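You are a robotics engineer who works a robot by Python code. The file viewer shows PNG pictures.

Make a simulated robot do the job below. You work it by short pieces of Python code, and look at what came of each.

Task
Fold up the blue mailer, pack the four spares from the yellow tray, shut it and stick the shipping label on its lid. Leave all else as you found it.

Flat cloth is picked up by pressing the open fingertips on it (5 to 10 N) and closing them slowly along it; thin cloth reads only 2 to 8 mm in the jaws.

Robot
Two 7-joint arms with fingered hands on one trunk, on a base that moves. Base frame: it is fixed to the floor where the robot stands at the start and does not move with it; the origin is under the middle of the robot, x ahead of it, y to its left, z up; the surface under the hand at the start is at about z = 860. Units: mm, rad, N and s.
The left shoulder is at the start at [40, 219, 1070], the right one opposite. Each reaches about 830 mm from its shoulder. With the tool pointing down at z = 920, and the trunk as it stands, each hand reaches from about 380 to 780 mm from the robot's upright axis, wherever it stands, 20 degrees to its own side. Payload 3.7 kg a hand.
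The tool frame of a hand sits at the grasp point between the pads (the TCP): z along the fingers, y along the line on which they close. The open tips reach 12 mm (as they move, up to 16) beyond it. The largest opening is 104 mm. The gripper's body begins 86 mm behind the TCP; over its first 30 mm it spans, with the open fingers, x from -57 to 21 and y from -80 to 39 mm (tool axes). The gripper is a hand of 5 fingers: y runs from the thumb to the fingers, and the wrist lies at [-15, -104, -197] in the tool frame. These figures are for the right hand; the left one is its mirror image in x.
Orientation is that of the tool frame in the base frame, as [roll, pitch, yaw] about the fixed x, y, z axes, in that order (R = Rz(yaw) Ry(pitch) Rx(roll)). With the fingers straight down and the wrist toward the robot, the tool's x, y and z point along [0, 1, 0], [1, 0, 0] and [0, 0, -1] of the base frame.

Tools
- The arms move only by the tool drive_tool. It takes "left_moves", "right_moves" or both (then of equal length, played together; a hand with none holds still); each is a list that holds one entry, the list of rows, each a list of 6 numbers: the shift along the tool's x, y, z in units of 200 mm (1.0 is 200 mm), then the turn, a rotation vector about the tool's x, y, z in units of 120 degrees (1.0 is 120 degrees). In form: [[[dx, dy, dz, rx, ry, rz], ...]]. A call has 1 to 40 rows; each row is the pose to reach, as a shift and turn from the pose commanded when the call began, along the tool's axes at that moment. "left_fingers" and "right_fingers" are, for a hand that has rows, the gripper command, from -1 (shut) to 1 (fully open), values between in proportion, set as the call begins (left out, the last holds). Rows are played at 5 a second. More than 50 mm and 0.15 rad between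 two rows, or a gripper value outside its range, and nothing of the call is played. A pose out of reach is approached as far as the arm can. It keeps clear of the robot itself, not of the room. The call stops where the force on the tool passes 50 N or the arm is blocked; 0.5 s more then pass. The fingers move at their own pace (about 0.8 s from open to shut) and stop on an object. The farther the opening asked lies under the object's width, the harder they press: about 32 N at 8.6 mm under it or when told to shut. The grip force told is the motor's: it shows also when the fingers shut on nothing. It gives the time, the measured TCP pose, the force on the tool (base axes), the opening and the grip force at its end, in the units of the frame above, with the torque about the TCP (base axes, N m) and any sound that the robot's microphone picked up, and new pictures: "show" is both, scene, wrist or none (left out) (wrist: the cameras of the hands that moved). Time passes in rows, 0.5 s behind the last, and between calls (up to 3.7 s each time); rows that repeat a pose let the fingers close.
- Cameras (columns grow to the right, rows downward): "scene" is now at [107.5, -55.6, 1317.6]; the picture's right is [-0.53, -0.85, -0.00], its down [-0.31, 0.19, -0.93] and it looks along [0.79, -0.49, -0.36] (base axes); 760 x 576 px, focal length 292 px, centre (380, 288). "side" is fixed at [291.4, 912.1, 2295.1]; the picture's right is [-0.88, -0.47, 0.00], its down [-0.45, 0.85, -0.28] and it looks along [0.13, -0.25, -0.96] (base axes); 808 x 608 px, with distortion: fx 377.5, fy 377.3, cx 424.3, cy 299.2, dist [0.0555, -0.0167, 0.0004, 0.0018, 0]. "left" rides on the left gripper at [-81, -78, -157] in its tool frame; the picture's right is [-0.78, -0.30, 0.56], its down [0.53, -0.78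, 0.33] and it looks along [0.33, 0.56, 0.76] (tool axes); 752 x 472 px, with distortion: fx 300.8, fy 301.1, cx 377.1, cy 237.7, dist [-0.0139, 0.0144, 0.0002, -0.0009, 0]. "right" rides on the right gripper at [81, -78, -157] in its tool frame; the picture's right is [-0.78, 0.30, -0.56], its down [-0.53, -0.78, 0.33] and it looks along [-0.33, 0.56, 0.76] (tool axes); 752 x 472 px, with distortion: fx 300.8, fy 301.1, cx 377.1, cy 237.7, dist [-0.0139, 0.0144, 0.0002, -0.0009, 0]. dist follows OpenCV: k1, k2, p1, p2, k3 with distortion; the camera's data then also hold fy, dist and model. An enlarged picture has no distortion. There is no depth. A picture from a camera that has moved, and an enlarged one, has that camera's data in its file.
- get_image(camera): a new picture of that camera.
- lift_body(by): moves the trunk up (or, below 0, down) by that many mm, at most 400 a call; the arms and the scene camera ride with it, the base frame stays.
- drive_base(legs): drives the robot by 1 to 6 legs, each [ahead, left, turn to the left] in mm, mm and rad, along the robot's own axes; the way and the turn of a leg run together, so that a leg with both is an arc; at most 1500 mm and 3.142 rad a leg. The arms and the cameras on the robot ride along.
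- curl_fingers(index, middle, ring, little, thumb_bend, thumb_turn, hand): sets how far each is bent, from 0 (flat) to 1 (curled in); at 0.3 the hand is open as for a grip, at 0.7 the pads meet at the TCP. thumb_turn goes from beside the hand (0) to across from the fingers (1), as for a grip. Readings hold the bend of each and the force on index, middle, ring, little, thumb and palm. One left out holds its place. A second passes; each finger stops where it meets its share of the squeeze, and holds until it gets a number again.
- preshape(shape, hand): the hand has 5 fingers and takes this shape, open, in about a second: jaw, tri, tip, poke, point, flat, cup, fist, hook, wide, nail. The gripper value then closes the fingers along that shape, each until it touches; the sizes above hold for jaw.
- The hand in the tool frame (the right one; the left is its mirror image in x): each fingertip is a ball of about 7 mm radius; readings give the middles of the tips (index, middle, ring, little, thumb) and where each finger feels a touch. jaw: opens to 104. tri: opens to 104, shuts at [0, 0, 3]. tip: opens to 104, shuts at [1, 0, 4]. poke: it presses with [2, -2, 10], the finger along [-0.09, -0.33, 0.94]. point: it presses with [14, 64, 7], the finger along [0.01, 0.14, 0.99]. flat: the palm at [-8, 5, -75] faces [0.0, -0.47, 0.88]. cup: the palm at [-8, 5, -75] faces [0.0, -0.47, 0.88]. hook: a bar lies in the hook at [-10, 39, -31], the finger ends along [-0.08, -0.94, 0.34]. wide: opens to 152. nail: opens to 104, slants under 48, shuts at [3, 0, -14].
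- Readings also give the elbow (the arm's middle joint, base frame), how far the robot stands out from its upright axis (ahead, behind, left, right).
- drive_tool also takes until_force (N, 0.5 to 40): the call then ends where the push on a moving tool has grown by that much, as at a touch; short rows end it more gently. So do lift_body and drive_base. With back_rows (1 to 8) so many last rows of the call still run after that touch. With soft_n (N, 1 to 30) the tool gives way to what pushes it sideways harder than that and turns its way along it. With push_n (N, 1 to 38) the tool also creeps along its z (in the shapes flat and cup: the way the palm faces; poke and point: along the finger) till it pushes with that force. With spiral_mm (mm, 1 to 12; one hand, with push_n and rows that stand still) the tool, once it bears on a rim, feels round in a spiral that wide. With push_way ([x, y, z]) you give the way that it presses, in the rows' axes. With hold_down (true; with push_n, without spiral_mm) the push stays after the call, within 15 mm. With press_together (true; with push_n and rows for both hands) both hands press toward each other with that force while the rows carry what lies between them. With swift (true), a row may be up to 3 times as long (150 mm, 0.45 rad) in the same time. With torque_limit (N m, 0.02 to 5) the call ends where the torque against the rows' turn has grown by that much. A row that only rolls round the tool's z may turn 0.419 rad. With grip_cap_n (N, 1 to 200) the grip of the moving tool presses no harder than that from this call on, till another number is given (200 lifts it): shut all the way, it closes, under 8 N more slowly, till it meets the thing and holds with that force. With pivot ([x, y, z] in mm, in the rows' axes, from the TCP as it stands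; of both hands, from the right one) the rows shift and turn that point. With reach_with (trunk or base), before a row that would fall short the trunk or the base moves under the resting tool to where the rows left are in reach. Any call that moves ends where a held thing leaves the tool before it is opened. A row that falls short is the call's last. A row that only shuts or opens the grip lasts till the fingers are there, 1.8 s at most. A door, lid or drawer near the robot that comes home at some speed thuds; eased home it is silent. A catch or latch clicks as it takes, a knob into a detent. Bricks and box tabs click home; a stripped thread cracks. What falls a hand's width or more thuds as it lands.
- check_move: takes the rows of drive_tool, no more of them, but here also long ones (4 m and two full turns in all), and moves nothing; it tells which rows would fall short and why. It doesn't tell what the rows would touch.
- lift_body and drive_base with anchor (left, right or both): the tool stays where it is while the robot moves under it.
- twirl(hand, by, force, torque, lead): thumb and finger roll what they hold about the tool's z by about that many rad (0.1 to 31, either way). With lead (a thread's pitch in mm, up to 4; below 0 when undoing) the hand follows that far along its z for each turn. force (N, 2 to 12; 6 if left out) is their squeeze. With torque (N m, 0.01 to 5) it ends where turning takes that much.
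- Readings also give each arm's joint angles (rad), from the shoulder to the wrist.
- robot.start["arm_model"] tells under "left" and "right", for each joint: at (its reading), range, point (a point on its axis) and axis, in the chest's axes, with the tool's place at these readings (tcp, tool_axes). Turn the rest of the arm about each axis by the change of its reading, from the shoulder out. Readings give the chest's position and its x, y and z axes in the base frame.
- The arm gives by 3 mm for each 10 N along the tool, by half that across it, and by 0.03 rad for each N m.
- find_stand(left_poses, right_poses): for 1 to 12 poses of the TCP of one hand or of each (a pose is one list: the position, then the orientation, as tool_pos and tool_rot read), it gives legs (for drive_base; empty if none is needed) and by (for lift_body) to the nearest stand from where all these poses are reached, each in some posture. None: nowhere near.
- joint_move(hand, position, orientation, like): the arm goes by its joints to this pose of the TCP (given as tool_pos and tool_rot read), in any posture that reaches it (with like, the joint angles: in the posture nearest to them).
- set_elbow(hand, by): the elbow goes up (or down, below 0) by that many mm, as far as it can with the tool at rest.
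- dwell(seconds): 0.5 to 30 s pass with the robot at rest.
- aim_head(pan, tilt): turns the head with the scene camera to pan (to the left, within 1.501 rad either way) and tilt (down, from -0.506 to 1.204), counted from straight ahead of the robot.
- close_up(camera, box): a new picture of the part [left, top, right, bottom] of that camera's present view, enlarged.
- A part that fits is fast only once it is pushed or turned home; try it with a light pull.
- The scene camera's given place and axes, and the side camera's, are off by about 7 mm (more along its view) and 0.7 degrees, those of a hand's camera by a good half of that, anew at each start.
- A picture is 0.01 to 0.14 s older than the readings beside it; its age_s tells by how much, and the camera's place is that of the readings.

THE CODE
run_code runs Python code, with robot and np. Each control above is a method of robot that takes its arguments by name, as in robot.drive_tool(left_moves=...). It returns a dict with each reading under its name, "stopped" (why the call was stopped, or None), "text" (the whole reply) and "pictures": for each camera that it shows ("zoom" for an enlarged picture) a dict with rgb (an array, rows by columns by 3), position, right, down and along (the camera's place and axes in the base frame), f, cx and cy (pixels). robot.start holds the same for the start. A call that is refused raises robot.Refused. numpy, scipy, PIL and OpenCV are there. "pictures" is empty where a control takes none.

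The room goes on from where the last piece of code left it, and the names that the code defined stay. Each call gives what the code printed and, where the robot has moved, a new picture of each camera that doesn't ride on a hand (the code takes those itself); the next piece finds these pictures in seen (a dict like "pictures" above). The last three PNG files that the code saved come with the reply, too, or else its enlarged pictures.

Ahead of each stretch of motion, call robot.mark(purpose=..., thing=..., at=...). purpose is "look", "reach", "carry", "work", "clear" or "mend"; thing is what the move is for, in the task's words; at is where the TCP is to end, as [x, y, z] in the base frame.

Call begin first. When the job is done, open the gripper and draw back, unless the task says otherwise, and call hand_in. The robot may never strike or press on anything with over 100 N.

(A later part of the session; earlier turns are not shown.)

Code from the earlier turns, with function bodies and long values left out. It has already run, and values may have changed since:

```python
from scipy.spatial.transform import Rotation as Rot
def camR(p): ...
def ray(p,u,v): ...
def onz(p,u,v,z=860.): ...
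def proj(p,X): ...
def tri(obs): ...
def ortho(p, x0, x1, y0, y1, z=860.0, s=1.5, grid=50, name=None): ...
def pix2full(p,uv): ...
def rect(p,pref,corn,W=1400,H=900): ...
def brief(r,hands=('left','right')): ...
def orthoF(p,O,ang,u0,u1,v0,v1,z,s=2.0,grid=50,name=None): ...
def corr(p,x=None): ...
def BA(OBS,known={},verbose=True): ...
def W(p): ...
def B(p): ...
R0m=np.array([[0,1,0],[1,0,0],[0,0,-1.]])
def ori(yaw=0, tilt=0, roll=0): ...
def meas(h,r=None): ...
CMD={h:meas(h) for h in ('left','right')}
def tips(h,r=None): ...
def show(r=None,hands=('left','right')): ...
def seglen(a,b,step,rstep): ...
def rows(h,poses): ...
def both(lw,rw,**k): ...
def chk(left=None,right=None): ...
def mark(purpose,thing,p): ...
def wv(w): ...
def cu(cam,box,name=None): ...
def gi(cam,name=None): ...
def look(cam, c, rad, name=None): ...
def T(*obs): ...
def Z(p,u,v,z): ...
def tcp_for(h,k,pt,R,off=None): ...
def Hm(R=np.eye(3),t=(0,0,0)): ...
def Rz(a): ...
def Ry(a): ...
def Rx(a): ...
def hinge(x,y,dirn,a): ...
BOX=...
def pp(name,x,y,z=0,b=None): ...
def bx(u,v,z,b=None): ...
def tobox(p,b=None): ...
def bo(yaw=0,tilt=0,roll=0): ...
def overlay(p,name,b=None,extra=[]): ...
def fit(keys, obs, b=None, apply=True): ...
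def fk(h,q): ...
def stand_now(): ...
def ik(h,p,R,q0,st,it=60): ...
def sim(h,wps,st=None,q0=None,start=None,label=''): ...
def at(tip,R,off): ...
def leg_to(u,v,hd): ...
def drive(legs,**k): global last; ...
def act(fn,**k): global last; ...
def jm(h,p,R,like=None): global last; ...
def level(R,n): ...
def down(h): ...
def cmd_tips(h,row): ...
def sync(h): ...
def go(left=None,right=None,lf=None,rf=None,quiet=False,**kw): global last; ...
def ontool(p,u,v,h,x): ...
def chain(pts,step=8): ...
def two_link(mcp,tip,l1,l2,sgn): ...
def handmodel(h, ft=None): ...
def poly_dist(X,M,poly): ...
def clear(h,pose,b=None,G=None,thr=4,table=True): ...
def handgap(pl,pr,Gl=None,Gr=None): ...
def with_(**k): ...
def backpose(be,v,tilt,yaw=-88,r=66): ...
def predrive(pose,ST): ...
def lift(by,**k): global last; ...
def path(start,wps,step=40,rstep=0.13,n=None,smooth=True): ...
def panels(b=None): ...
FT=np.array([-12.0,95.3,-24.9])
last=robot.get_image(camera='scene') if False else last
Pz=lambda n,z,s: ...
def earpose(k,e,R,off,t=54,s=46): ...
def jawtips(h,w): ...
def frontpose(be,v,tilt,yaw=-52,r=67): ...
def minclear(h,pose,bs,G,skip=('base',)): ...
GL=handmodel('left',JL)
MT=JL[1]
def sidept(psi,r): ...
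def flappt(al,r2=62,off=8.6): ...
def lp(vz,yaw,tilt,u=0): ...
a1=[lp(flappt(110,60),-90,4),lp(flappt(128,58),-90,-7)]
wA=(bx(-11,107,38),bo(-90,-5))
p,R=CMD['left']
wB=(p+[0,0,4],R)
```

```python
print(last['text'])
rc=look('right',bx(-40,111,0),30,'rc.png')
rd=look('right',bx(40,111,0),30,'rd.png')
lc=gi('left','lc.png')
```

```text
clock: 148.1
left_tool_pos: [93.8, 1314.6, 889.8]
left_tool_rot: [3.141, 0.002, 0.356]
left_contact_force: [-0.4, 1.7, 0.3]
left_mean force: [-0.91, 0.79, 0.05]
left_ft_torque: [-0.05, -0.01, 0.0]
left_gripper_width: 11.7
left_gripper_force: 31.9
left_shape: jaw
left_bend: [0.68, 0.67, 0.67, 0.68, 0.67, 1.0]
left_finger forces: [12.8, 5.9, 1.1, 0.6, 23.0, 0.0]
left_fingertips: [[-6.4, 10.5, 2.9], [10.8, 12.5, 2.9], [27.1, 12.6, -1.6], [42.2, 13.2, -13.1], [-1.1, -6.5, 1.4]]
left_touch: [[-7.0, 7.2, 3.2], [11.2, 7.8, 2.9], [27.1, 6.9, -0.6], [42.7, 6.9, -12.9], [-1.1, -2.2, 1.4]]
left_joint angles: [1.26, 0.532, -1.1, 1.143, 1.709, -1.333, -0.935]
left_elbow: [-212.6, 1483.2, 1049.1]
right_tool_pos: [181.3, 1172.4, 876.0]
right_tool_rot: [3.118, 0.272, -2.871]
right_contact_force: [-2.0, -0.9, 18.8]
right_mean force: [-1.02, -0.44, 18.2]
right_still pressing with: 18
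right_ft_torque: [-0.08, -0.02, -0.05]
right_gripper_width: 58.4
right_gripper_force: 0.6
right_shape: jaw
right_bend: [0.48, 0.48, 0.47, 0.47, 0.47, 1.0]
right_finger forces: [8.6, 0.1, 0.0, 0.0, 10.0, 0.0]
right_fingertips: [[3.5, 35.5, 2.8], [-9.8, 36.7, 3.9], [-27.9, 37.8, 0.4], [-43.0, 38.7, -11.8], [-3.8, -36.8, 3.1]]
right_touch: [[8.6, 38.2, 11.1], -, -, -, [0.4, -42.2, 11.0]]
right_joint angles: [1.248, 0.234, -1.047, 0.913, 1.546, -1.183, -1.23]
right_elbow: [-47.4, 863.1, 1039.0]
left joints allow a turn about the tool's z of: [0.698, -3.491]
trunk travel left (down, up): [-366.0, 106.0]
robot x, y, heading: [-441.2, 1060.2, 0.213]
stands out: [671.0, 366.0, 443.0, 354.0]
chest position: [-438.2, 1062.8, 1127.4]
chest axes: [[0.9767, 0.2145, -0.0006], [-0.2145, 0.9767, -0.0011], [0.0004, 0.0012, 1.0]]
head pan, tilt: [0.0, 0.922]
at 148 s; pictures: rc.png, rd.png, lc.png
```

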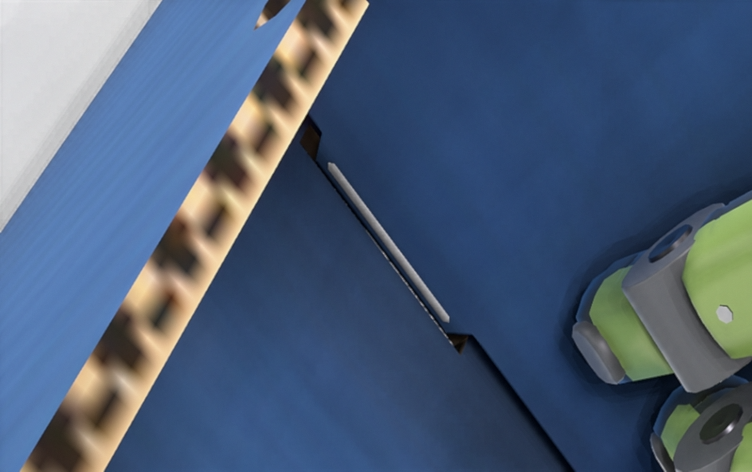

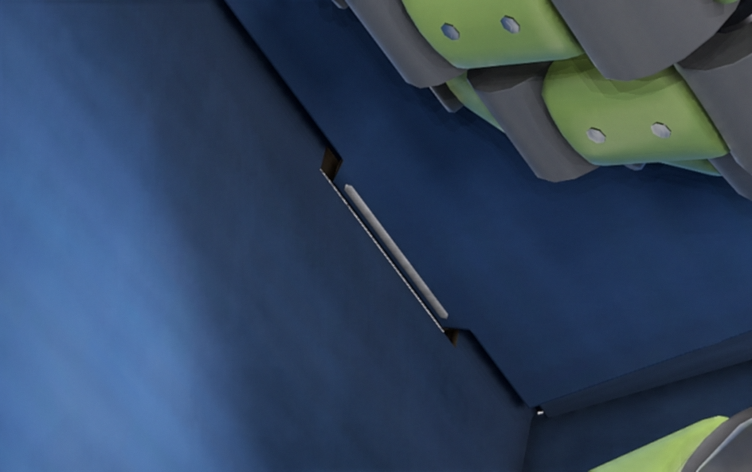

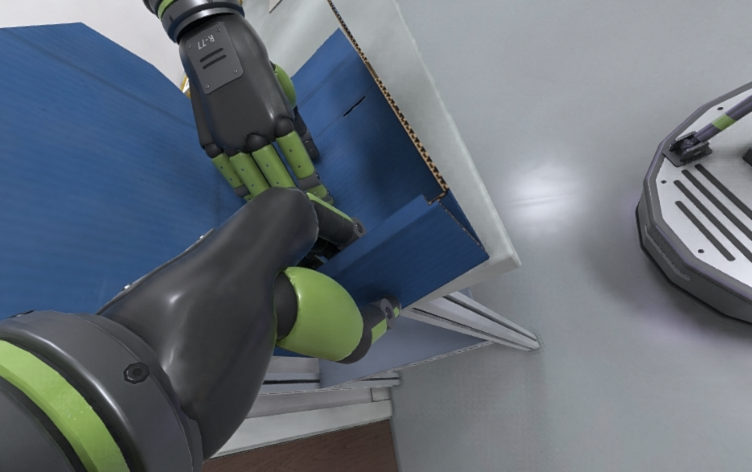

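```python
mark('work','blue mailer left side flap',CMD['left'][0]-[0,0,3])
go(left=[CMD['left']]*7,push_n=15,push_way=down('left')); show(hands=['right'])
print([ (k,last[k]) for k in last if k not in robot.start])
rc=look('right',bx(-40,111,0),30,'rc.png')
rd=look('right',bx(40,111,0),30,'rd.png')
s1=look('scene',bx(-75,115,70),45,'s1.png')
```

```text
t 149.7 stopped: None chest z 1127.3 []
  left p [-149.8  300.7  890.2] err [0.2 1.3 9.3] 0.6 F [-2.5  4.8 15.5] w 11.0 elbow [-414.6  528.9 1050. ] ff [13.7, 7.7, 1.7, 0.5, 28.9, 0.0]
     q [1.253, 0.532, -1.094, 1.141, 1.707, -1.326, -0.946]
  TEXT: left joints allow a turn about the tool's z of: [0.698, -3.491]
t 149.7 stopped: None chest z 1127.3 []
  right p [-93.2 143.6 876. ] err [ 1.4  2.4 11.8] 1.0 F [ 0.4  0.7 17.4] w 58.4 elbow [-380.5 -109.3 1037.4] ff [7.7, 0.1, 0.1, 0.1, 9.6, 0.0]
     q [1.246, 0.232, -1.047, 0.906, 1.546, -1.18, -1.237]
  TEXT: left joints allow a turn about the tool's z of: [0.698, -3.491]
[('left_mean force', [-3.9, 4.37, 13.04]), ('left_touch', [[-4.6, 7.2, 3.2], [10.9, 6.6, 2.3], [26.2, 7.1, -1.2], [42.2, 7.8, -13.8], [-0.6, -2.3, 0.2]]), ('right_mean force', [0.8, 0.15, 16.75]), ('right_still pressing with', 18), ('right_touch', [[7.9, 38.6, 10.4], None, None, None, [-0.5, -41.9, 10.8]]), ("left joints allow a turn about the tool's z of", [0.698, -3.491])]
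at 150 s; pictures: scene, side, rc.png, rd.png, s1.png
```

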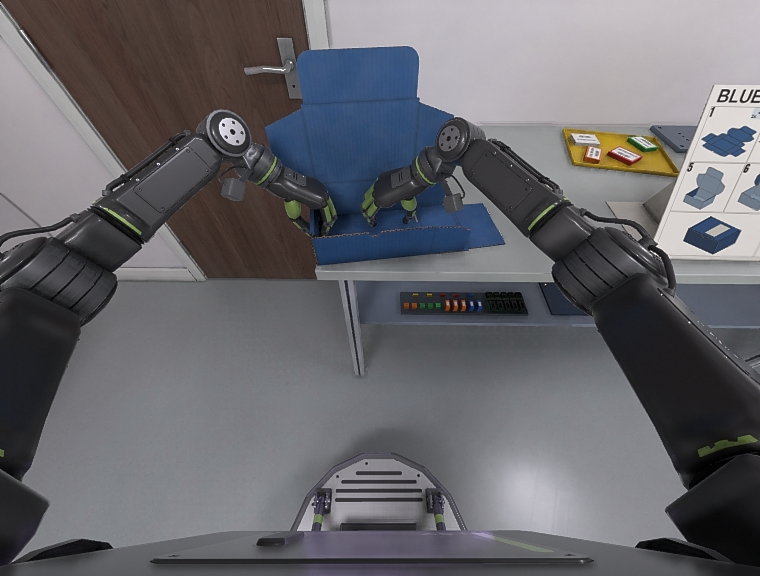

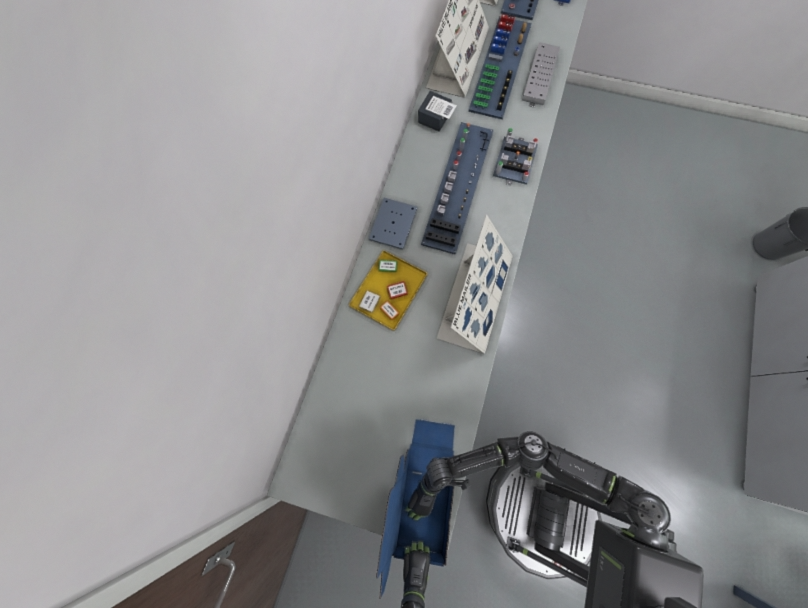

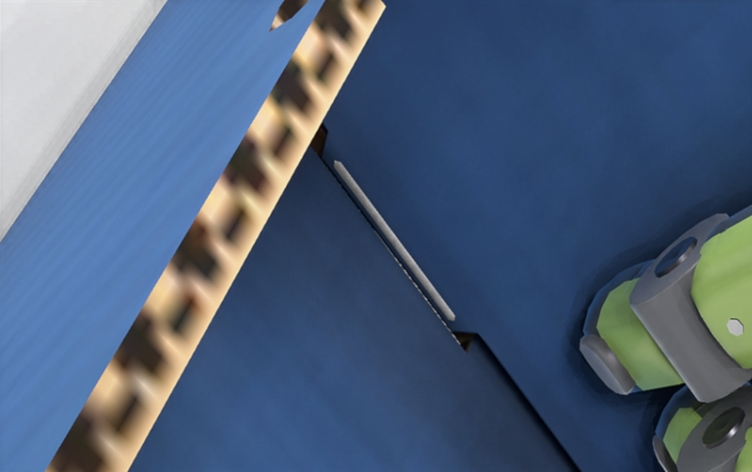

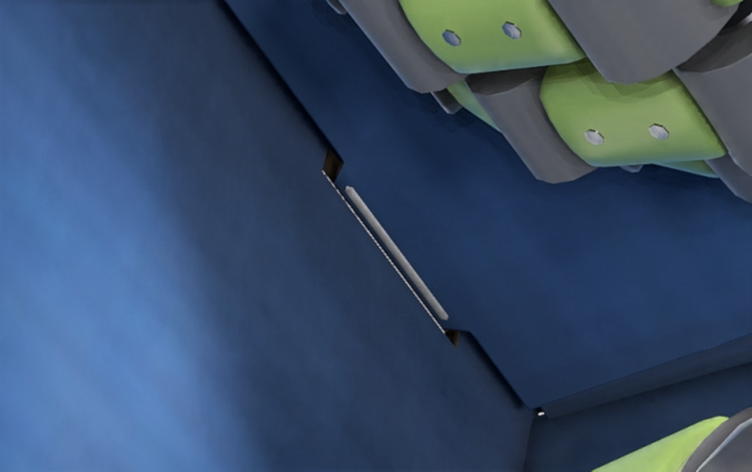

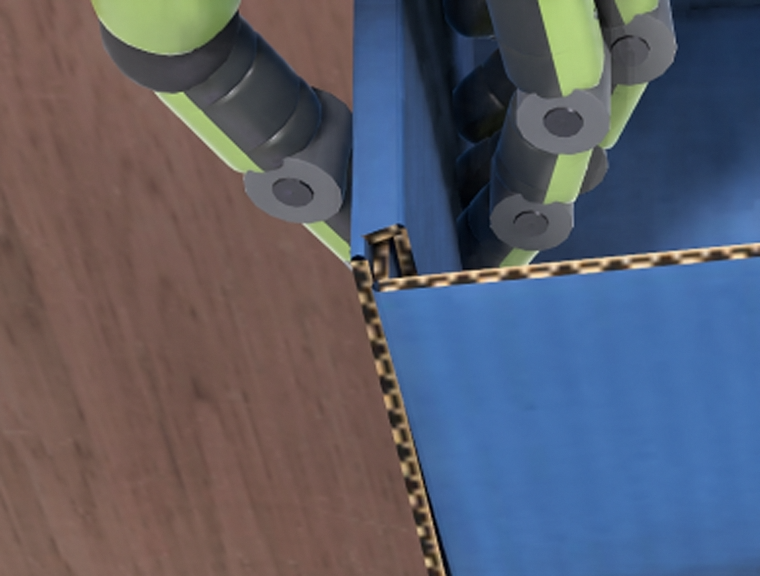

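```python
print(BOX)
show()
```

```text
{'u': -122.17868541613251, 'v': 187.38104024441014, 'th': 8.640439988555531, 'front': 85.06728246501103, 'back': 81.5, 'lid': 1, 'tuck': 0, 'dL': 0, 'dR': 0, 'eFL': 93.78996173606492, 'eFR': 0, 'eBL': 92.02450232888596, 'eBR': 0, 'sL': 0, 'sR': 0, 'r1L': 0, 'r2L': 0, 'r1R': 0, 'r2R': 0, 'z': 0, 'rx': 0, 'ry': 0}
t 149.7 stopped: None chest z 1127.3 []
  left p [-149.8  300.7  890.2] err [0.2 1.3 9.3] 0.6 F [-2.5  4.8 15.5] w 11.0 elbow [-414.6  528.9 1050. ] ff [13.7, 7.7, 1.7, 0.5, 28.9, 0.0]
     q [1.253, 0.532, -1.094, 1.141, 1.707, -1.326, -0.946]
  right p [-93.2 143.6 876. ] err [ 1.4  2.4 11.8] 1.0 F [ 0.4  0.7 17.4] w 58.4 elbow [-380.5 -109.3 1037.4] ff [7.7, 0.1, 0.1, 0.1, 9.6, 0.0]
     q [1.246, 0.232, -1.047, 0.906, 1.546, -1.18, -1.237]
  TEXT: left joints allow a turn about the tool's z of: [0.698, -3.491]
at 150 s; pictures: none, as the robot has not moved
```

```python
BOX.update(sL=90,r1L=90,r2L=90)
s=gi('scene','s.png'); r=gi('right','r.png'); sd=look('side',bx(0,0,40),260,'sd.png')
import os
print(os.getcwd())
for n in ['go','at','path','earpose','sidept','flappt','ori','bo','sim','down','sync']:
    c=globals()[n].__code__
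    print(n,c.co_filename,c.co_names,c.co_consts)
```

```text
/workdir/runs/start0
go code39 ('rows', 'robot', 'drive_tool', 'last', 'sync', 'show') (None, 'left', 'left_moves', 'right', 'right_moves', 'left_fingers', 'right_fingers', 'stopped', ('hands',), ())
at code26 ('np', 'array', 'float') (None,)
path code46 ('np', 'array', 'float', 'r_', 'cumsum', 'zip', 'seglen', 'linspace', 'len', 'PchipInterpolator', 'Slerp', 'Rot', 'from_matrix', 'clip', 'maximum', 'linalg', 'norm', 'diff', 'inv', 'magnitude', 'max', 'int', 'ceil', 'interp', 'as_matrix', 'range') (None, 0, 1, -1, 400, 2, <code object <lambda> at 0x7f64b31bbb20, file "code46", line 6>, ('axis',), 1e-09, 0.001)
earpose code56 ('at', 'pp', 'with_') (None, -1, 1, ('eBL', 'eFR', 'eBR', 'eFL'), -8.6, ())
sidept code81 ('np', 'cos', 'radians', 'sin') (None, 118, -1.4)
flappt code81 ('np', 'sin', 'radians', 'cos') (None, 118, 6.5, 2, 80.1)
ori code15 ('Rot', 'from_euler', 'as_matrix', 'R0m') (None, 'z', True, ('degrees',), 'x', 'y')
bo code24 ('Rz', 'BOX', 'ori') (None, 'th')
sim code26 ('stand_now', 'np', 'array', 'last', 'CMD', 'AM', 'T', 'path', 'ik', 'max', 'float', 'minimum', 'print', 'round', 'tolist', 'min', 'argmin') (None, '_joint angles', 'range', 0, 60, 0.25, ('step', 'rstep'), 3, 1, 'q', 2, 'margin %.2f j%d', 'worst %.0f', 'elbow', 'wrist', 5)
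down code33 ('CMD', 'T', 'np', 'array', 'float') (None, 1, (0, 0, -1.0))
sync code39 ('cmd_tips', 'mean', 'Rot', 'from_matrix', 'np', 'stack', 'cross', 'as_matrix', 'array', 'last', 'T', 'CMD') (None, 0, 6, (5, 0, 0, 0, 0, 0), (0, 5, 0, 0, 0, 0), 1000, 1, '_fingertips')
at 150 s; pictures: s.png, r.png, sd.png
```

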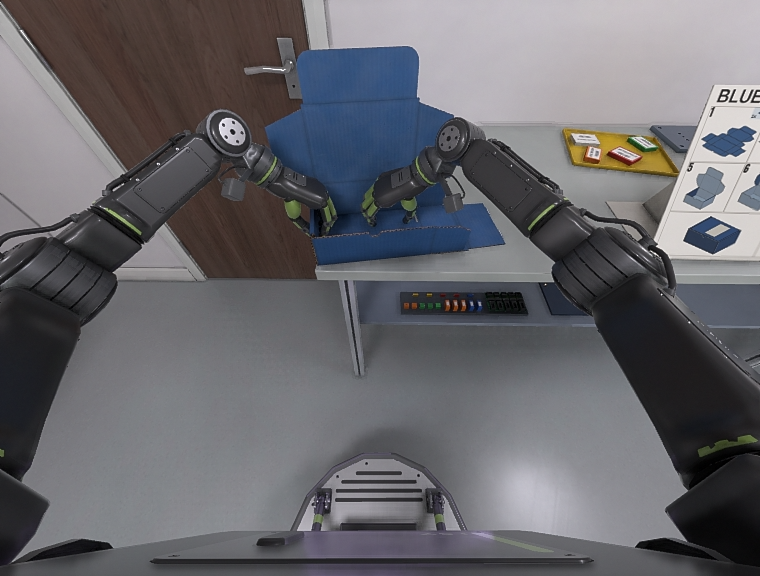

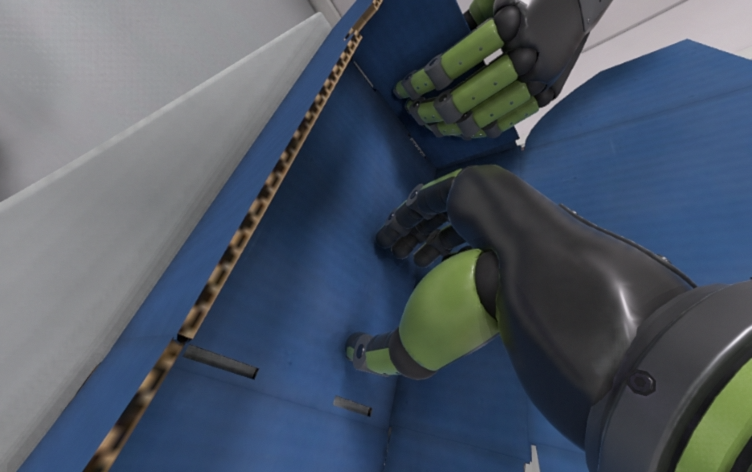

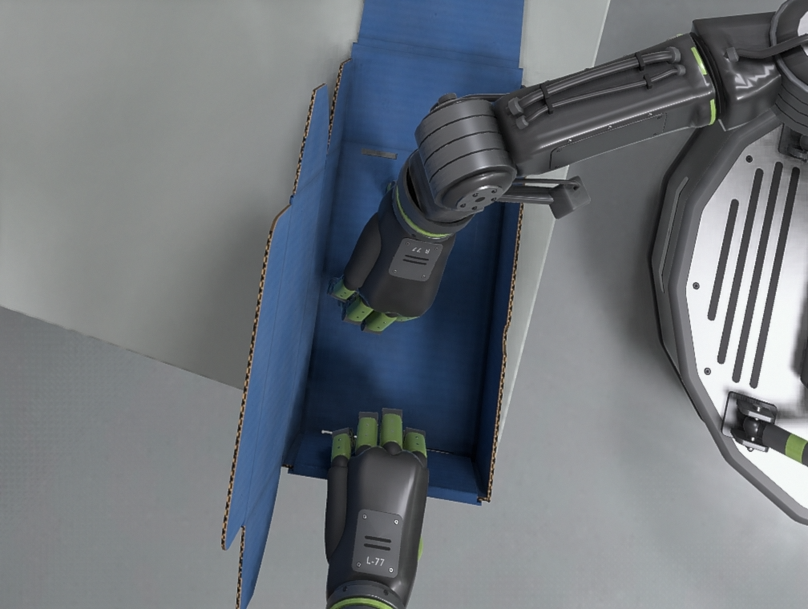

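```python
np.set_printoptions(precision=2,suppress=True,linewidth=150)
print(ori(0,0,0));print(ori(0,30,0));print(ori(0,0,30));print(ori(90,0,0))
print(CMD)
print(stand_now())
print(sidept(90,60),flappt(128,58))
z=cu('right',[330,30,470,190],'z1.png')
l=gi('left','l.png')
import dis
```

```text
[[ 0.  1.  0.]
 [ 1.  0.  0.]
 [ 0.  0. -1.]]
[[ 0.    0.87  0.5 ]
 [ 1.    0.    0.  ]
 [ 0.    0.5  -0.87]]
[[ 0.    1.    0.  ]
 [ 0.87  0.    0.5 ]
 [ 0.5   0.   -0.87]]
[[-1.  0.  0.]
 [ 0.  1.  0.]
 [ 0.  0. -1.]]
{'left': (array([-149.99,  299.38,  880.9 ]), array([[ 0.99,  0.15,  0.  ],
       [ 0.15, -0.99,  0.  ],
       [ 0.  ,  0.  , -1.  ]])), 'right': (array([-94.59, 141.21, 864.23]), array([[-0.96, -0.07,  0.26],
       [-0.07,  1.  ,  0.04],
       [-0.26,  0.02, -0.97]]))}
(np.float64(-725.1545500668432), np.float64(161.77452089109565), np.float64(0.364932228842736), 1127.3)
(np.float64(118.0), np.float64(58.6)) (np.float64(61.158526302064885), np.float64(54.01793936625863))
at 150 s; pictures: z1.png, l.png
```

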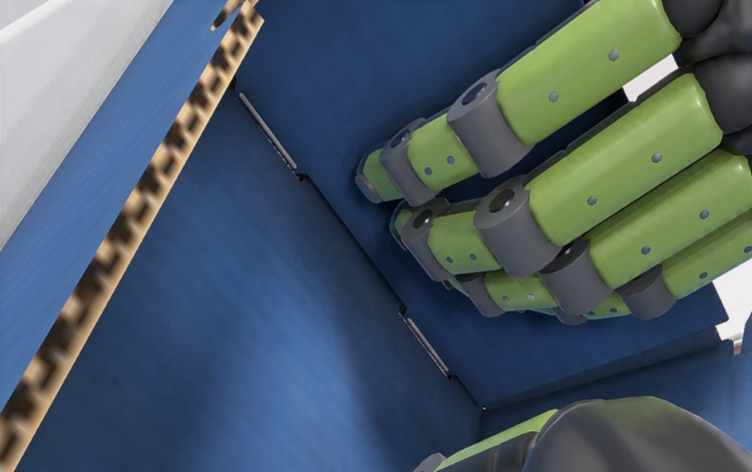

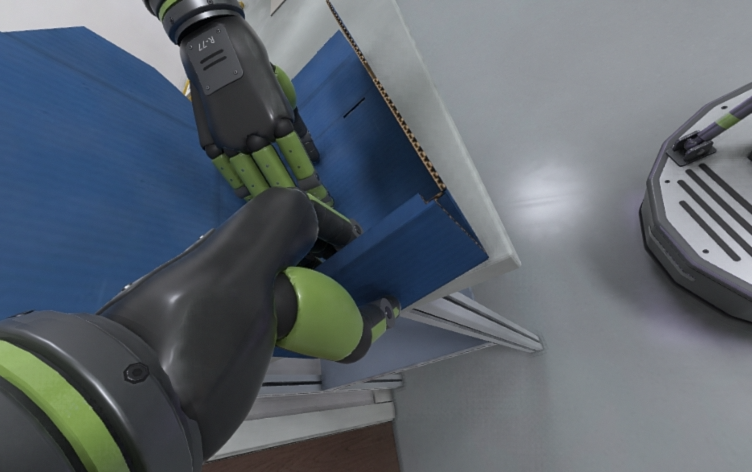

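```python
import types
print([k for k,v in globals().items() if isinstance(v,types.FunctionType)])
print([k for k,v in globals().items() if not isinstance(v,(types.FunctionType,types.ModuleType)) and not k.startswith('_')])
G=handmodel('right'); print(type(G), np.array(G).shape if not isinstance(G,tuple) else [np.array(g).shape for g in G])
print(jawtips('right',58))
print(FT)
print(clear('right',CMD['right'],BOX,handmodel('right',jawtips('right',58))))
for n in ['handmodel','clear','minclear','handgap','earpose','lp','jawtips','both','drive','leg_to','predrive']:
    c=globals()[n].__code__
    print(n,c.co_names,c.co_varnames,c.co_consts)
```

```text
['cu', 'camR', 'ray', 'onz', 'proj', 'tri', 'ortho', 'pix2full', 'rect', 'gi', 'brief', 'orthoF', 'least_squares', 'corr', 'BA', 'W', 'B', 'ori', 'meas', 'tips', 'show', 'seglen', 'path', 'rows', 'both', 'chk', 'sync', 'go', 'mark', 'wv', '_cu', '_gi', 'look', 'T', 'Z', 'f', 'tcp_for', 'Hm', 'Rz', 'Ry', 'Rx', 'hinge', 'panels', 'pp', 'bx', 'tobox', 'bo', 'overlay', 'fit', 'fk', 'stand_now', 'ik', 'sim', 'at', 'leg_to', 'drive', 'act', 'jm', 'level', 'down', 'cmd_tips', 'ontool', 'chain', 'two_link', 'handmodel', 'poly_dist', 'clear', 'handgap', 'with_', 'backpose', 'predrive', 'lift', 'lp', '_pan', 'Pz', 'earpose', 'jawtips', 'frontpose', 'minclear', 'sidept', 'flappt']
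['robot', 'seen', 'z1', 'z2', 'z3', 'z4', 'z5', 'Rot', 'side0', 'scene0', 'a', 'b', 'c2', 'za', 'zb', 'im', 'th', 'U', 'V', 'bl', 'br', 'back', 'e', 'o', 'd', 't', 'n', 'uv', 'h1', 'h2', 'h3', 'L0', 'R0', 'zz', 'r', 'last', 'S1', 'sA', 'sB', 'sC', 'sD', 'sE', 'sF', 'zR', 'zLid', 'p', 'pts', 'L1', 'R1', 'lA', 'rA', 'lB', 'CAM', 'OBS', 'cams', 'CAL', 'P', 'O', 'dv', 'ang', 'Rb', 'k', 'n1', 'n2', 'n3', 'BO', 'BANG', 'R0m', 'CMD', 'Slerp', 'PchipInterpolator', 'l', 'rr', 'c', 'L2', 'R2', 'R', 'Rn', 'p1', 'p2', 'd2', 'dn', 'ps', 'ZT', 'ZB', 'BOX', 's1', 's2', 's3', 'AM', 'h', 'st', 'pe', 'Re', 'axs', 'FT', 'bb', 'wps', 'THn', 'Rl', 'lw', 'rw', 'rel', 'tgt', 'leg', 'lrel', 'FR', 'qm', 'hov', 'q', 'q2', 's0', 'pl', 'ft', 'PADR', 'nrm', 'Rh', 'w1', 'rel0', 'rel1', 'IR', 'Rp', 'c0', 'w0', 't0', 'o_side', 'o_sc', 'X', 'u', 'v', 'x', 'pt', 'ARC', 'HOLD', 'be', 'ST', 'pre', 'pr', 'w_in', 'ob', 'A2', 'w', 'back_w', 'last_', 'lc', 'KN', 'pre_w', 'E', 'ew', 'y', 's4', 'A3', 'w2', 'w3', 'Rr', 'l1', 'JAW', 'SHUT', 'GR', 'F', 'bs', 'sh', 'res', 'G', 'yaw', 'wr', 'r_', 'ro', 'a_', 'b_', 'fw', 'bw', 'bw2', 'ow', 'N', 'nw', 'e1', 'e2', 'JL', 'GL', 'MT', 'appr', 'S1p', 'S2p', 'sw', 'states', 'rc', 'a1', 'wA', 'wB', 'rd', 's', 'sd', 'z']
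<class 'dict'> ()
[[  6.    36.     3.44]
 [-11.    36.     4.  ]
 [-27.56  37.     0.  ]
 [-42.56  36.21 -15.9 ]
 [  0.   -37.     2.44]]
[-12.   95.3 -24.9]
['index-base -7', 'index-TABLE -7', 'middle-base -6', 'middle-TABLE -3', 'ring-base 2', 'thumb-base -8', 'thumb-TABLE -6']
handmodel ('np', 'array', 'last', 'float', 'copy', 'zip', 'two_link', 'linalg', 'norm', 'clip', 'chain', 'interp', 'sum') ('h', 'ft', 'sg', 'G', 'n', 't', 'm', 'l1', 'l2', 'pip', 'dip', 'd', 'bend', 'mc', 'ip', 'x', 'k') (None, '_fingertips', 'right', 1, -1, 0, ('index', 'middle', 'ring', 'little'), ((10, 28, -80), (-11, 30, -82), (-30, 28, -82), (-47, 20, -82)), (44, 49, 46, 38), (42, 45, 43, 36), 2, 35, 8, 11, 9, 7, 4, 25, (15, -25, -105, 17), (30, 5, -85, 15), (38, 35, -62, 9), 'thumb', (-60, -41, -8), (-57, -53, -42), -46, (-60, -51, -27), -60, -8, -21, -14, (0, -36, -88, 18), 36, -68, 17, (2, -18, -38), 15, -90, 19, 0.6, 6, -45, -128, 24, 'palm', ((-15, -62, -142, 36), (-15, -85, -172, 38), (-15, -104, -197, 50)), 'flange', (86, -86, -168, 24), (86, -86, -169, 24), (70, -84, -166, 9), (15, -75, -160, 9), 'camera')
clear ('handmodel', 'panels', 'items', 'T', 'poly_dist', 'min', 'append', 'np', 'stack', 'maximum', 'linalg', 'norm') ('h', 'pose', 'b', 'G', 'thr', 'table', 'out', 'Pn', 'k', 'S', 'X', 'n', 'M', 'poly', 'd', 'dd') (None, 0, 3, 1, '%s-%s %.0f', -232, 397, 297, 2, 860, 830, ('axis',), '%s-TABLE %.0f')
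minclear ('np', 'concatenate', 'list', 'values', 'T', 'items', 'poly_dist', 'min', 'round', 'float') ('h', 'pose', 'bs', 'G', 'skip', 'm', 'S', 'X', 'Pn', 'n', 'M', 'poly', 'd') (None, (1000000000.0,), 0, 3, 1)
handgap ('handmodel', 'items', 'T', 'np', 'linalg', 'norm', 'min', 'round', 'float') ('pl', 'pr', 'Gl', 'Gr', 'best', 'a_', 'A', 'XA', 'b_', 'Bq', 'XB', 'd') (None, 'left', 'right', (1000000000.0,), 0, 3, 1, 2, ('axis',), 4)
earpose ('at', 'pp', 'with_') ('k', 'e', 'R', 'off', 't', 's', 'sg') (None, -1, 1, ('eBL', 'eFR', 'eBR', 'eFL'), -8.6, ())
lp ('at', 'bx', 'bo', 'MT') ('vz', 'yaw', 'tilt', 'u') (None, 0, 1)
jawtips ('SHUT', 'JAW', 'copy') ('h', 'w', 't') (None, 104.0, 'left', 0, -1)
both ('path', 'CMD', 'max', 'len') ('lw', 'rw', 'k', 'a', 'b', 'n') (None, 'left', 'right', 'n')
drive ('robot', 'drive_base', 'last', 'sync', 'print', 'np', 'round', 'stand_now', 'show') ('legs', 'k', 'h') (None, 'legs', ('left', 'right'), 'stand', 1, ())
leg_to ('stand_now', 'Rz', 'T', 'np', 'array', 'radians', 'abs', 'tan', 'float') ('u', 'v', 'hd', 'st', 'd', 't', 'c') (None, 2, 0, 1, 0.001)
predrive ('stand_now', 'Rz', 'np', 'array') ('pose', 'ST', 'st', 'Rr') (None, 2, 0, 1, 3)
at 150 s; pictures: none, as the robot has not moved
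```

```python
def ang3(R,b=None):
    b=b or BOX
    M=Rz(b['th'])[:3,:3].T@R@R0m.T
    return Rot.from_matrix(M).as_euler('ZYX',degrees=True)
def desc(ws,name=''):
    print(name)
    for w_ in ws:
        try:
            p_,R_=w_
            print('   ',np.round(tobox(p_),0),np.round(ang3(R_),0),'idx tip',np.round(tobox(p_+R_@FT),0))
        except Exception as ex: print('   ?',w_ if np.size(w_)<8 else '',ex)
print(ang3(bo(10,20,0)),ang3(bo(10,0,20)),ang3(bo(10,20,30)))
for nm in ['fw','bw','bw2','ow','nw','appr','sw','wA','wB','e1','e2']:
    try: desc(globals()[nm],nm)
    except Exception as ex: print(nm,ex)
print(MT,GL.keys())
print(GL)
```

```text
38.]
    [-168.   36.   -0.] [-39. -20.   0.] idx tip [-112.  -24.   56.]
    [-147.   44.   22.] [-39. -10.   0.] idx tip [-85. -21.  63.]
    [-124.   48.   33.] [-39.   0.   0.] idx tip [-57. -21.  58.]
    [-105.   50.   33.] [-39.   8.   0.] idx tip [-36. -20.  44.]
bw
    [-114.   56.   43.] [-40.   6.  -0.] idx tip [-48. -16.  58.]
    [-139.   63.   47.] [-42.   4.  -0.] idx tip [-76. -11.  65.]
    [-158.   81.   42.] [-45.   3.   0.] idx tip [-98.   4.  62.]
bw2
    [-166.  171.   38.] [-50.   4.   0.] idx tip [-113.   89.   56.]
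    [-150.  254.   30.] [-55.   5.   0.] idx tip [-105.  167.   46.]
ow
    [  3. 209.  23.] [-92.   6.   0.] idx tip [-13. 112.  38.]
    [  8. 257.  30.] [-88.   4.   0.] idx tip [ -1. 160.  48.]
    [ 45. 286.  32.] [-80.   2.   0.] idx tip [ 49. 190.  54.]
nw
    [ 98. 225.  14.] [-72.   1.   0.] idx tip [116. 130.  37.]
    [ 97. 202.  15.] [-72.   1.   0.] idx tip [115. 107.  39.]
    [ 87. 202.  22.] [-73.   1.   0.] idx tip [104. 107.  45.]
    [ 80. 203.  27.] [-75.   2.   0.] idx tip [ 93. 107.  49.]
    [ 74. 203.  29.] [-77.   2.   0.] idx tip [ 84. 107.  51.]
appr
    [ 35. 320.  44.] [-66. -15.   0.] idx tip [ 58. 237.  93.]
    [ -6. 348. -19.] [-60. -35.   0.] idx tip [ 15. 287.  57.]
    [-25. 317. -72.] [-58. -45.   0.] idx tip [ -9. 269.  13.]
sw
    [-25. 273. -77.] [-58. -45.   0.] idx tip [ -9. 224.   8.]
    [-24. 280. -13.] [-62. -45.   0.] idx tip [-11. 230.  72.]
    [-20. 265.  46.] [-72. -42.   0.] idx tip [-15. 210. 128.]
    [-14. 230.  95.] [-84. -34.   0.] idx tip [-20. 164. 168.]
    [-11. 178. 124.] [-90. -24.   0.] idx tip [-23. 102. 185.]
    [-11. 124. 132.] [-90. -20.  -0.] idx tip [-23.  43. 188.]
    [-11. 101. 114.] [-90. -18.   0.] idx tip [-23.  18. 168.]
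    [-11.  89.  88.] [-90. -14.   0.] idx tip [-23.   3. 135.]
    [-11.  90.  70.] [-90.  -3.   0.] idx tip [-23.  -4. 100.]
    [-11.  96.  59.] [-90.   8.   0.] idx tip [-23.  -2.  70.]
wA
   ? [-149.13  291.51  900.8 ] too many values to unpack (expected 2)
   ?  too many values to unpack (expected 2)
wB
   ? [-150.05  299.33  890.92] too many values to unpack (expected 2)
   ?  too many values to unpack (expected 2)
e1
    [ 83. 204.  25.] [-76.   1.   0.] idx tip [ 95. 108.  48.]
    [ 92. 207.  20.] [-75.   0.   0.] idx tip [105. 112.  45.]
e2
    [ 93. 255.  21.] [-74.   0.   0.] idx tip [108. 160.  46.]
    [ 74. 327.  19.] [-70.  -4.   0.] idx tip [ 95. 235.  50.]
[11. 38.  4.] dict_keys(['index', 'middle', 'ring', 'little', 'thumb', 'palm', 'flange', 'camera'])
{'index': array([[-10.  ,  28.  , -80.  ,  11.  ],
       [ -9.67,  30.38, -73.06,  10.67],
       [ -9.33,  32.76, -66.13,  10.33],
       [ -9.  ,  35.14, -59.19,  10.  ],
       [ -8.67,  37.51, -52.25,   9.67],
       [ -8.33,  39.89, -45.32,   9.33],
       [ -8.  ,  42.27, -38.38,   9.  ],
       [ -8.  ,  42.27, -38.38,   9.  ],
       [ -7.67,  41.82, -31.39,   8.67],
       [ -7.33,  41.36, -24.4 ,   8.33],
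       [ -7.  ,  40.91, -17.41,   8.  ],
       [ -7.  ,  40.91, -17.41,   8.  ],
       [ -6.67,  39.94, -10.47,   7.67],
       [ -6.33,  38.97,  -3.53,   7.33],
       [ -6.  ,  38.  ,   3.4 ,   7.  ]]), 'middle': array([[ 11.  ,  30.  , -82.  ,  11.  ],
       [ 11.  ,  33.24, -75.79,  10.71],
       [ 11.  ,  36.47, -69.59,  10.43],
       [ 11.  ,  39.71, -63.38,  10.14],
       [ 11.  ,  42.94, -57.17,   9.86],
       [ 11.  ,  46.18, -50.96,   9.57],
       [ 11.  ,  49.41, -44.76,   9.29],
       [ 11.  ,  52.65, -38.55,   9.  ],
       [ 11.  ,  52.65, -38.55,   9.  ],
       [ 11.  ,  51.1 , -31.15,   8.67],
       [ 11.  ,  49.56, -23.75,   8.33],
       [ 11.  ,  48.01, -16.35,   8.  ],
       [ 11.  ,  48.01, -16.35,   8.  ],
       [ 11.  ,  44.67,  -9.57,   7.67],
       [ 11.  ,  41.34,  -2.78,   7.33],
       [ 11.  ,  38.  ,   4.  ,   7.  ]]), 'ring': array([[ 30.  ,  28.  , -82.  ,  11.  ],
       [ 29.8 ,  31.66, -75.26,  10.67],
       [ 29.6 ,  35.32, -68.53,  10.33],
       [ 29.4 ,  38.98, -61.79,  10.  ],
       [ 29.2 ,  42.64, -55.05,   9.67],
       [ 29.  ,  46.3 , -48.32,   9.33],
       [ 28.8 ,  49.96, -41.58,   9.  ],
       [ 28.8 ,  49.96, -41.58,   9.  ],
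       [ 28.6 ,  48.92, -34.44,   8.67],
       [ 28.4 ,  47.89, -27.3 ,   8.33],
       [ 28.2 ,  46.85, -20.17,   8.  ],
       [ 28.2 ,  46.85, -20.17,   8.  ],
       [ 28.  ,  44.23, -13.44,   7.67],
       [ 27.8 ,  41.62,  -6.72,   7.33],
       [ 27.6 ,  39.  ,   0.  ,   7.  ]]), 'little': array([[ 47.  ,  20.  , -82.  ,  11.  ],
       [ 46.56,  24.62, -75.96,  10.6 ],
       [ 46.12,  29.23, -69.93,  10.2 ],
       [ 45.68,  33.85, -63.89,   9.8 ],
       [ 45.24,  38.47, -57.85,   9.4 ],
       [ 44.8 ,  43.08, -51.82,   9.  ],
       [ 44.8 ,  43.08, -51.82,   9.  ],
       [ 44.43,  43.11, -45.75,   8.67],
       [ 44.06,  43.14, -39.69,   8.33],
       [ 43.7 ,  43.17, -33.62,   8.  ],
       [ 43.7 ,  43.17, -33.62,   8.  ],
       [ 43.33,  41.46, -27.81,   7.67],
       [ 42.96,  39.74, -21.99,   7.33],
       [ 42.6 ,  38.02, -16.17,   7.  ]]), 'thumb': array([[ -0.  , -36.  , -88.  ,  18.  ],
       [ -0.  , -38.72, -81.33,  17.67],
       [ -0.  , -41.44, -74.67,  17.33],
       [ -0.  , -44.17, -68.  ,  17.  ],
       [ -0.  , -44.17, -68.  ,  17.  ],
       [ -0.  , -46.89, -60.67,  15.  ],
       [ -0.  , -49.61, -53.33,  13.  ],
       [ -0.  , -52.33, -46.  ,  11.  ],
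       [ -0.  , -52.33, -46.  ,  11.  ],
       [ -0.  , -51.64, -39.04,  10.5 ],
       [ -0.  , -50.94, -32.09,  10.  ],
       [ -0.  , -50.24, -25.13,   9.5 ],
       [ -0.  , -49.55, -18.17,   9.  ],
       [ -0.  , -49.55, -18.17,   9.  ],
       [ -0.  , -46.03, -11.31,   8.33],
       [ -0.  , -42.52,  -4.46,   7.67],
       [ -0.  , -39.  ,   2.4 ,   7.  ]]), 'palm': array([[  -2.  ,   15.  ,  -90.  ,   19.  ],
       [  -1.24,    8.33,  -94.22,   19.56],
       [  -0.49,    1.67,  -98.44,   20.11],
       [   0.27,   -5.  , -102.67,   20.67],
       [   1.02,  -11.67, -106.89,   21.22],
       [   1.78,  -18.33, -111.11,   21.78],
       [   2.53,  -25.  , -115.33,   22.33],
       [   3.29,  -31.67, -119.56,   22.89],
       [   4.04,  -38.33, -123.78,   23.44],
       [   4.8 ,  -45.  , -128.  ,   24.  ],
       [  18.  ,   15.  ,  -90.  ,   19.  ],
       [  17.87,    8.33,  -94.22,   19.56],
       [  17.73,    1.67,  -98.44,   20.11],
       [  17.6 ,   -5.  , -102.67,   20.67],
       [  17.47,  -11.67, -106.89,   21.22],
       [  17.33,  -18.33, -111.11,   21.78],
       [  17.2 ,  -25.  , -115.33,   22.33],
       [  17.07,  -31.67, -119.56,   22.89],
       [  16.93,  -38.33, -123.78,   23.44],
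       [  16.8 ,  -45.  , -128.  ,   24.  ],
       [  38.  ,   15.  ,  -90.  ,   19.  ],
       [  36.98,    8.33,  -94.22,   19.56],
       [  35.96,    1.67,  -98.44,   20.11],
       [  34.93,   -5.  , -102.67,   20.67],
       [  33.91,  -11.67, -106.89,   21.22],
       [  32.89,  -18.33, -111.11,   21.78],
       [  31.87,  -25.  , -115.33,   22.33],
       [  30.84,  -31.67, -119.56,   22.89],
       [  29.82,  -38.33, -123.78,   23.44],
       [  28.8 ,  -45.  , -128.  ,   24.  ]]), 'flange': array([[  15.  ,  -62.  , -142.  ,   36.  ],
       [  15.  ,  -69.67, -152.  ,   36.67],
       [  15.  ,  -77.33, -162.  ,   37.33],
       [  15.  ,  -85.  , -172.  ,   38.  ],
       [  15.  ,  -85.  , -172.  ,   38.  ],
       [  15.  ,  -91.33, -180.33,   42.  ],
       [  15.  ,  -97.67, -188.67,   46.  ],
       [  15.  , -104.  , -197.  ,   50.  ]]), 'camera': array([[ -86.  ,  -86.  , -168.  ,   24.  ],
       [ -86.  ,  -86.  , -169.  ,   24.  ],
       [ -70.  ,  -84.  , -166.  ,    9.  ],
       [ -63.12,  -82.88, -165.25,    9.  ],
       [ -56.25,  -81.75, -164.5 ,    9.  ],
       [ -49.38,  -80.62, -163.75,    9.  ],
       [ -42.5 ,  -79.5 , -163.  ,    9.  ],
       [ -35.62,  -78.38, -162.25,    9.  ],
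       [ -28.75,  -77.25, -161.5 ,    9.  ],
       [ -21.88,  -76.12, -160.75,    9.  ],
       [ -15.  ,  -75.  , -160.  ,    9.  ]])}
at 150 s; pictures: none, as the robot has not moved
```

```python
print(ang3(bo(10,20,0)),ang3(bo(10,0,20)),ang3(bo(10,20,30)))
for nm in ['fw','w2','w3','ew','pre_w','back_w','w_in','A2','A3','ARC','HOLD']:
    try: desc(globals()[nm],nm)
    except Exception as ex: print(nm,ex)
for nm in ['F','E','N','a_','b_','S1p','S2p','states','ST','IR','FR']:
    print(nm,str(globals()[nm])[:300])
print(last['left_fingertips'])
print([k for k in last.keys()])
```

```text
[ 10. -20.   0.] [10.  0. 20.] [ -0.31 -17.23  31.57]
fw
    [-188.   23.  -85.] [-39. -35.  -0.] idx tip [-146.  -27.  -10.]
    [-188.   23.  -62.] [-39. -34.  -0.] idx tip [-145.  -27.   12.]
    [-181.   27.  -30.] [-39. -29.   0.] idx tip [-133.  -26.   38.]
    [-168.   36.   -0.] [-39. -20.   0.] idx tip [-112.  -24.   56.]
    [-147.   44.   22.] [-39. -10.   0.] idx tip [-85. -21.  63.]
    [-124.   48.   33.] [-39.   0.   0.] idx tip [-57. -21.  58.]
    [-105.   50.   33.] [-39.   8.   0.] idx tip [-36. -20.  44.]
w2
    [146. 136. -10.] [-92. -34.   0.] idx tip [132.  72.  64.]
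    [129. 138.   5.] [-92. -31.   0.] idx tip [114.  70.  76.]
    [108. 150.  28.] [-92. -20.   0.] idx tip [93. 70. 84.]
    [ 86. 160.  46.] [-92.  -9.   0.] idx tip [70. 70. 86.]
    [ 63. 164.  54.] [-92.  -2.   0.] idx tip [47. 70. 82.]
    [ 40. 166.  48.] [-92.   2.   0.] idx tip [24. 70. 70.]
w3
    [ 61. 163.  52.] [-92.  -2.   0.] idx tip [46. 69. 80.]
    [ 84. 163.  48.] [-92.  -5.   0.] idx tip [69. 71. 81.]
    [104. 171.  39.] [-92.  -6.   0.] idx tip [89. 79. 74.]
    [119. 186.  28.] [-92.  -6.   0.] idx tip [105.  94.  63.]
ew
    [-129.  259.   22.] [-55.   6.  -0.] idx tip [-83. 172.  37.]
    [-93. 262.  21.] [-62.   6.   0.] idx tip [-59. 171.  35.]
    [-56. 255.  19.] [-72.   6.  -0.] idx tip [-37. 159.  34.]
    [-24. 237.  18.] [-82.   6.  -0.] idx tip [-23. 139.  33.]
    [ -6. 217.  18.] [-90.   6.   0.] idx tip [-18. 120.  33.]
    [ -1. 196.  18.] [-94.   6.   0.] idx tip [-21. 100.  33.]
    [ -6. 179.  18.] [-96.   6.   0.] idx tip [-29.  83.  33.]
pre_w
    [119. 232.  28.] [-92.  -2.   0.] idx tip [105. 138.  56.]
    [112. 264.  30.] [-90.   4.   0.] idx tip [100. 167.  48.]
back_w
    [ 98. 172.  65.] [-95. -20.   0.] idx tip [ 79.  93. 121.]
    [117. 243.  52.] [-92.  -8.   0.] idx tip [101. 153.  90.]
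    [110. 271.  28.] [-90.   3.   0.] idx tip [ 97. 175.  48.]
w_in
   ? [-311.99  183.32  766.74] too many values to unpack (expected 2)
   ?  too many values to unpack (expected 2)
A2
   ? (68, 95, 31, 85) too many values to unpack (expected 2)
   ? (72, 82, 30, 108) too many values to unpack (expected 2)
   ? (80, 75, 30, 122) too many values to unpack (expected 2)
   ? (90, 75, 30, 125) too many values to unpack (expected 2)
   ? (102, 75, 30, 125) too many values to unpack (expected 2)
A3
   ? (56, 72, 34, 85) too many values to unpack (expected 2)
   ? (70, 70, 31, 85) too many values to unpack (expected 2)
   ? (85, 70, 20, 86) too many values to unpack (expected 2)
   ? (100, 70, 9, 87) too many values to unpack (expected 2)
   ? (115, 70, 2, 88) too many values to unpack (expected 2)
   ? (132, 70, -2, 88) too many values to unpack (expected 2)
ARC
   ? (0, 117, 35) too many values to unpack (expected 2)
   ? (10, 116, 35) too many values to unpack (expected 2)
   ? (22, 106, 35) too many values to unpack (expected 2)
   ? (45, 104, 35) too many values to unpack (expected 2)
   ? (70, 104, 32) too many values to unpack (expected 2)
   ? (85, 104, 22) too many values to unpack (expected 2)
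   ? (98, 104, 12) too many values to unpack (expected 2)
   ? (110, 104, 8) too many values to unpack (expected 2)
HOLD
   ? [-95.69 141.37 877.8 ] too many values to unpack (expected 2)
   ?  too many values to unpack (expected 2)
F [(0, -22, 35), (20, -22, 34), (45, -22, 29), (70, -20, 20), (95, -18, 10), (120, -18, 0), (143, -18, -8)]
E [(0, -55), (25, -62), (50, -72), (75, -82), (95, -90), (115, -94), (134, -96)]
N [(54, 130, -72, -1, 54), (56, 107, -72, -1, 54), (70, 107, -73, -1, 53), (82, 107, -75, -2, 52), (92, 107, -77, -2, 52)]
a_ (array([-349.09,  225.07,  765.74]), array([[ 0.5 ,  0.71,  0.5 ],
       [ 0.87, -0.41, -0.29],
       [-0.  ,  0.57, -0.82]]))
b_ {'u': -122.17868541613251, 'v': 187.38104024441014, 'th': 8.640439988555531, 'front': 85.06728246501103, 'back': 81.5, 'lid': 1, 'tuck': 0, 'dL': 0, 'dR': 0, 'eFL': 93.78996173606492, 'eFR': 0, 'eBL': 92.02450232888596, 'eBR': 0, 'sL': 89, 'sR': 0, 'r1L': 65.0, 'r2L': 65.0, 'r1R': 0, 'r2R': 0, 'z': 
S1p [((-17, 143), -58, 45, (0, 0)), ((5, 141), -62, 45, (12, 8)), ((30, 140), -72, 42, (27, 24)), ((55, 139), -84, 34, (46, 30)), ((80, 139), -90, 24, (69, 30))]
S2p [(36, 20), (62, 18), (90, 14), (112, 3), (130, -8)]
states [{'u': -122.17868541613251, 'v': 187.38104024441014, 'th': 8.640439988555531, 'front': 85.06728246501103, 'back': 81.5, 'lid': 1, 'tuck': 0, 'dL': 0, 'dR': 0, 'eFL': 93.78996173606492, 'eFR': 0, 'eBL': 92.02450232888596, 'eBR': 0, 'sL': 0, 'sR': 0, 'r1L': 0.0, 'r2L': 0.0, 'r1R': 0, 'r2R': 0, 'z': 0,
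ST (np.float64(-715.673632904691), np.float64(162.64809226232714), 0.9418094992582411, 1150)
IR [ 9.2 81.9 -9.7]
FR [  0. 108. -20.]
[[-4.5, 10.3, 2.9], [10.8, 12.5, 2.9], [27.1, 12.6, -1.6], [42.2, 13.2, -13.1], [-1.1, -6.5, 1.4]]
['stopped', 'text', 'clock', 'left_tool_pos', 'left_tool_rot', 'left_contact_force', 'left_mean force', 'left_ft_torque', 'left_gripper_width', 'left_gripper_force', 'left_shape', 'left_bend', 'left_finger forces', 'left_fingertips', 'left_touch', 'left_joint angles', 'left_elbow', 'right_tool_pos', 'right_tool_rot', 'right_contact_force', 'right_mean force', 'right_still pressing with', 'right_ft_torque', 'right_gripper_width', 'right_gripper_force', 'right_shape', 'right_bend', 'right_finger forces', 'right_fingertips', 'right_touch', 'right_joint angles', 'right_elbow', "left joints allow a turn about the tool's z of", 'trunk travel left (down, up)', 'robot x, y, heading', 'stands out', 'chest position', 'chest axes', 'head pan, tilt', 'pictures']
at 150 s; pictures: none, as the robot has not moved
```

```python
sd=gi('side','sd.png')
zt=look('side',np.array([150,-500,900.]),380,'zt.png')
zs=cu('scene',[540,70,760,270],'zs.png')
print(last['stands out'],last['trunk travel left (down, up)'],last['chest position'])
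```

```text
[671.0, 367.0, 443.0, 353.0] [-366.0, 106.0] [-439.8, 1061.5, 1127.3]
at 150 s; pictures: sd.png, zt.png, zs.png
```

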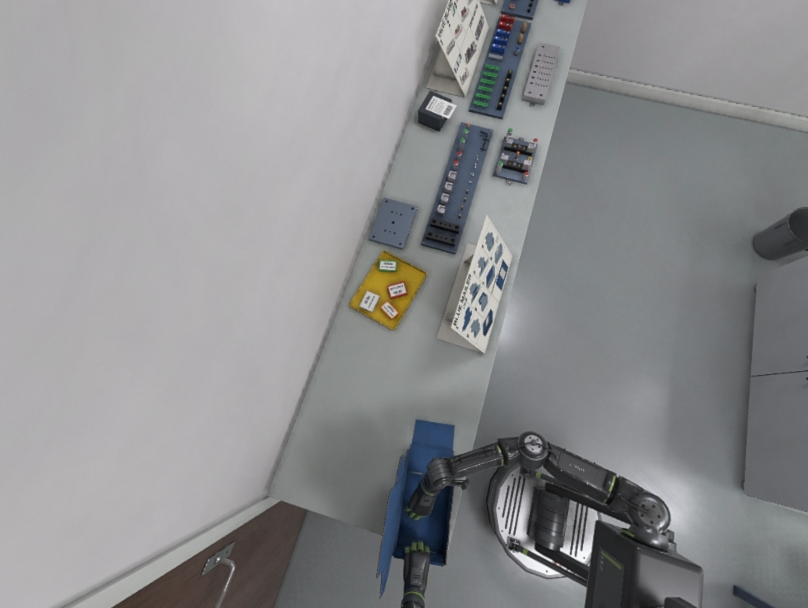

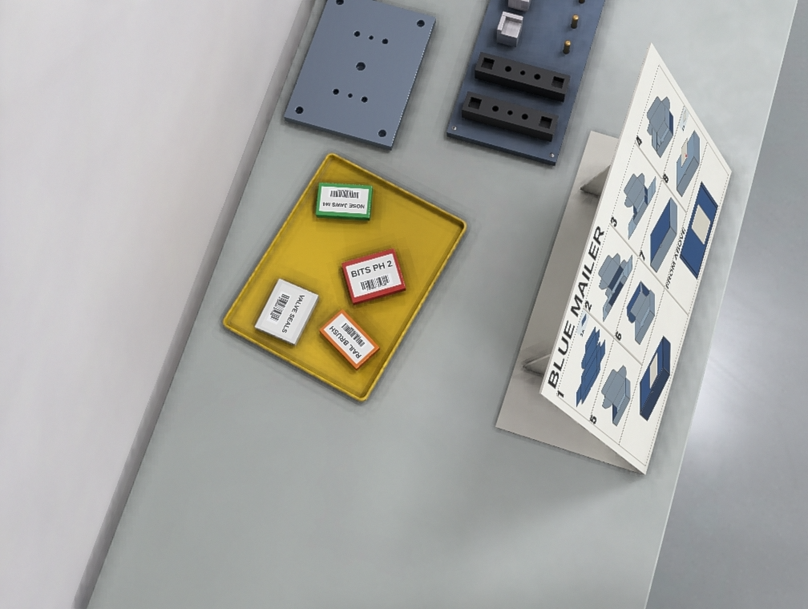

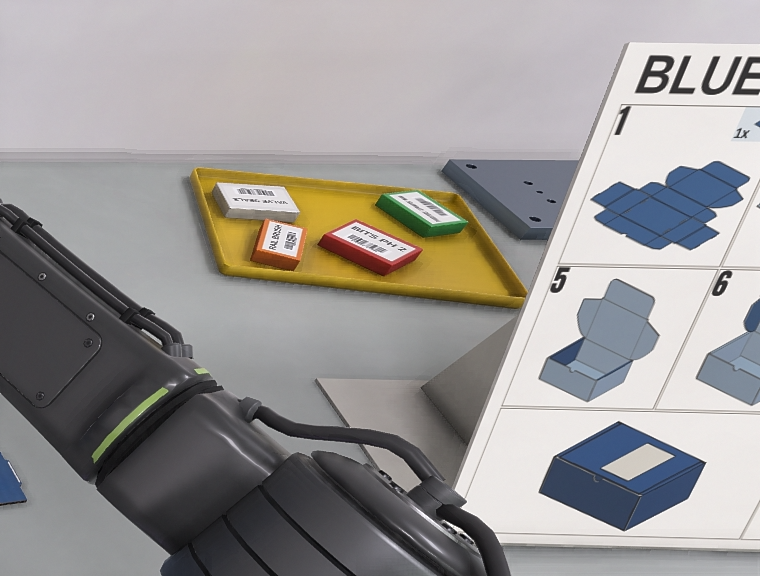

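```python
a1=look('side',np.array([250,-530,880.]),170,'a1.png')
a2=cu('scene',[565,115,665,190],'a2.png')
```

```text
at 150 s; pictures: a1.png, a2.png
```

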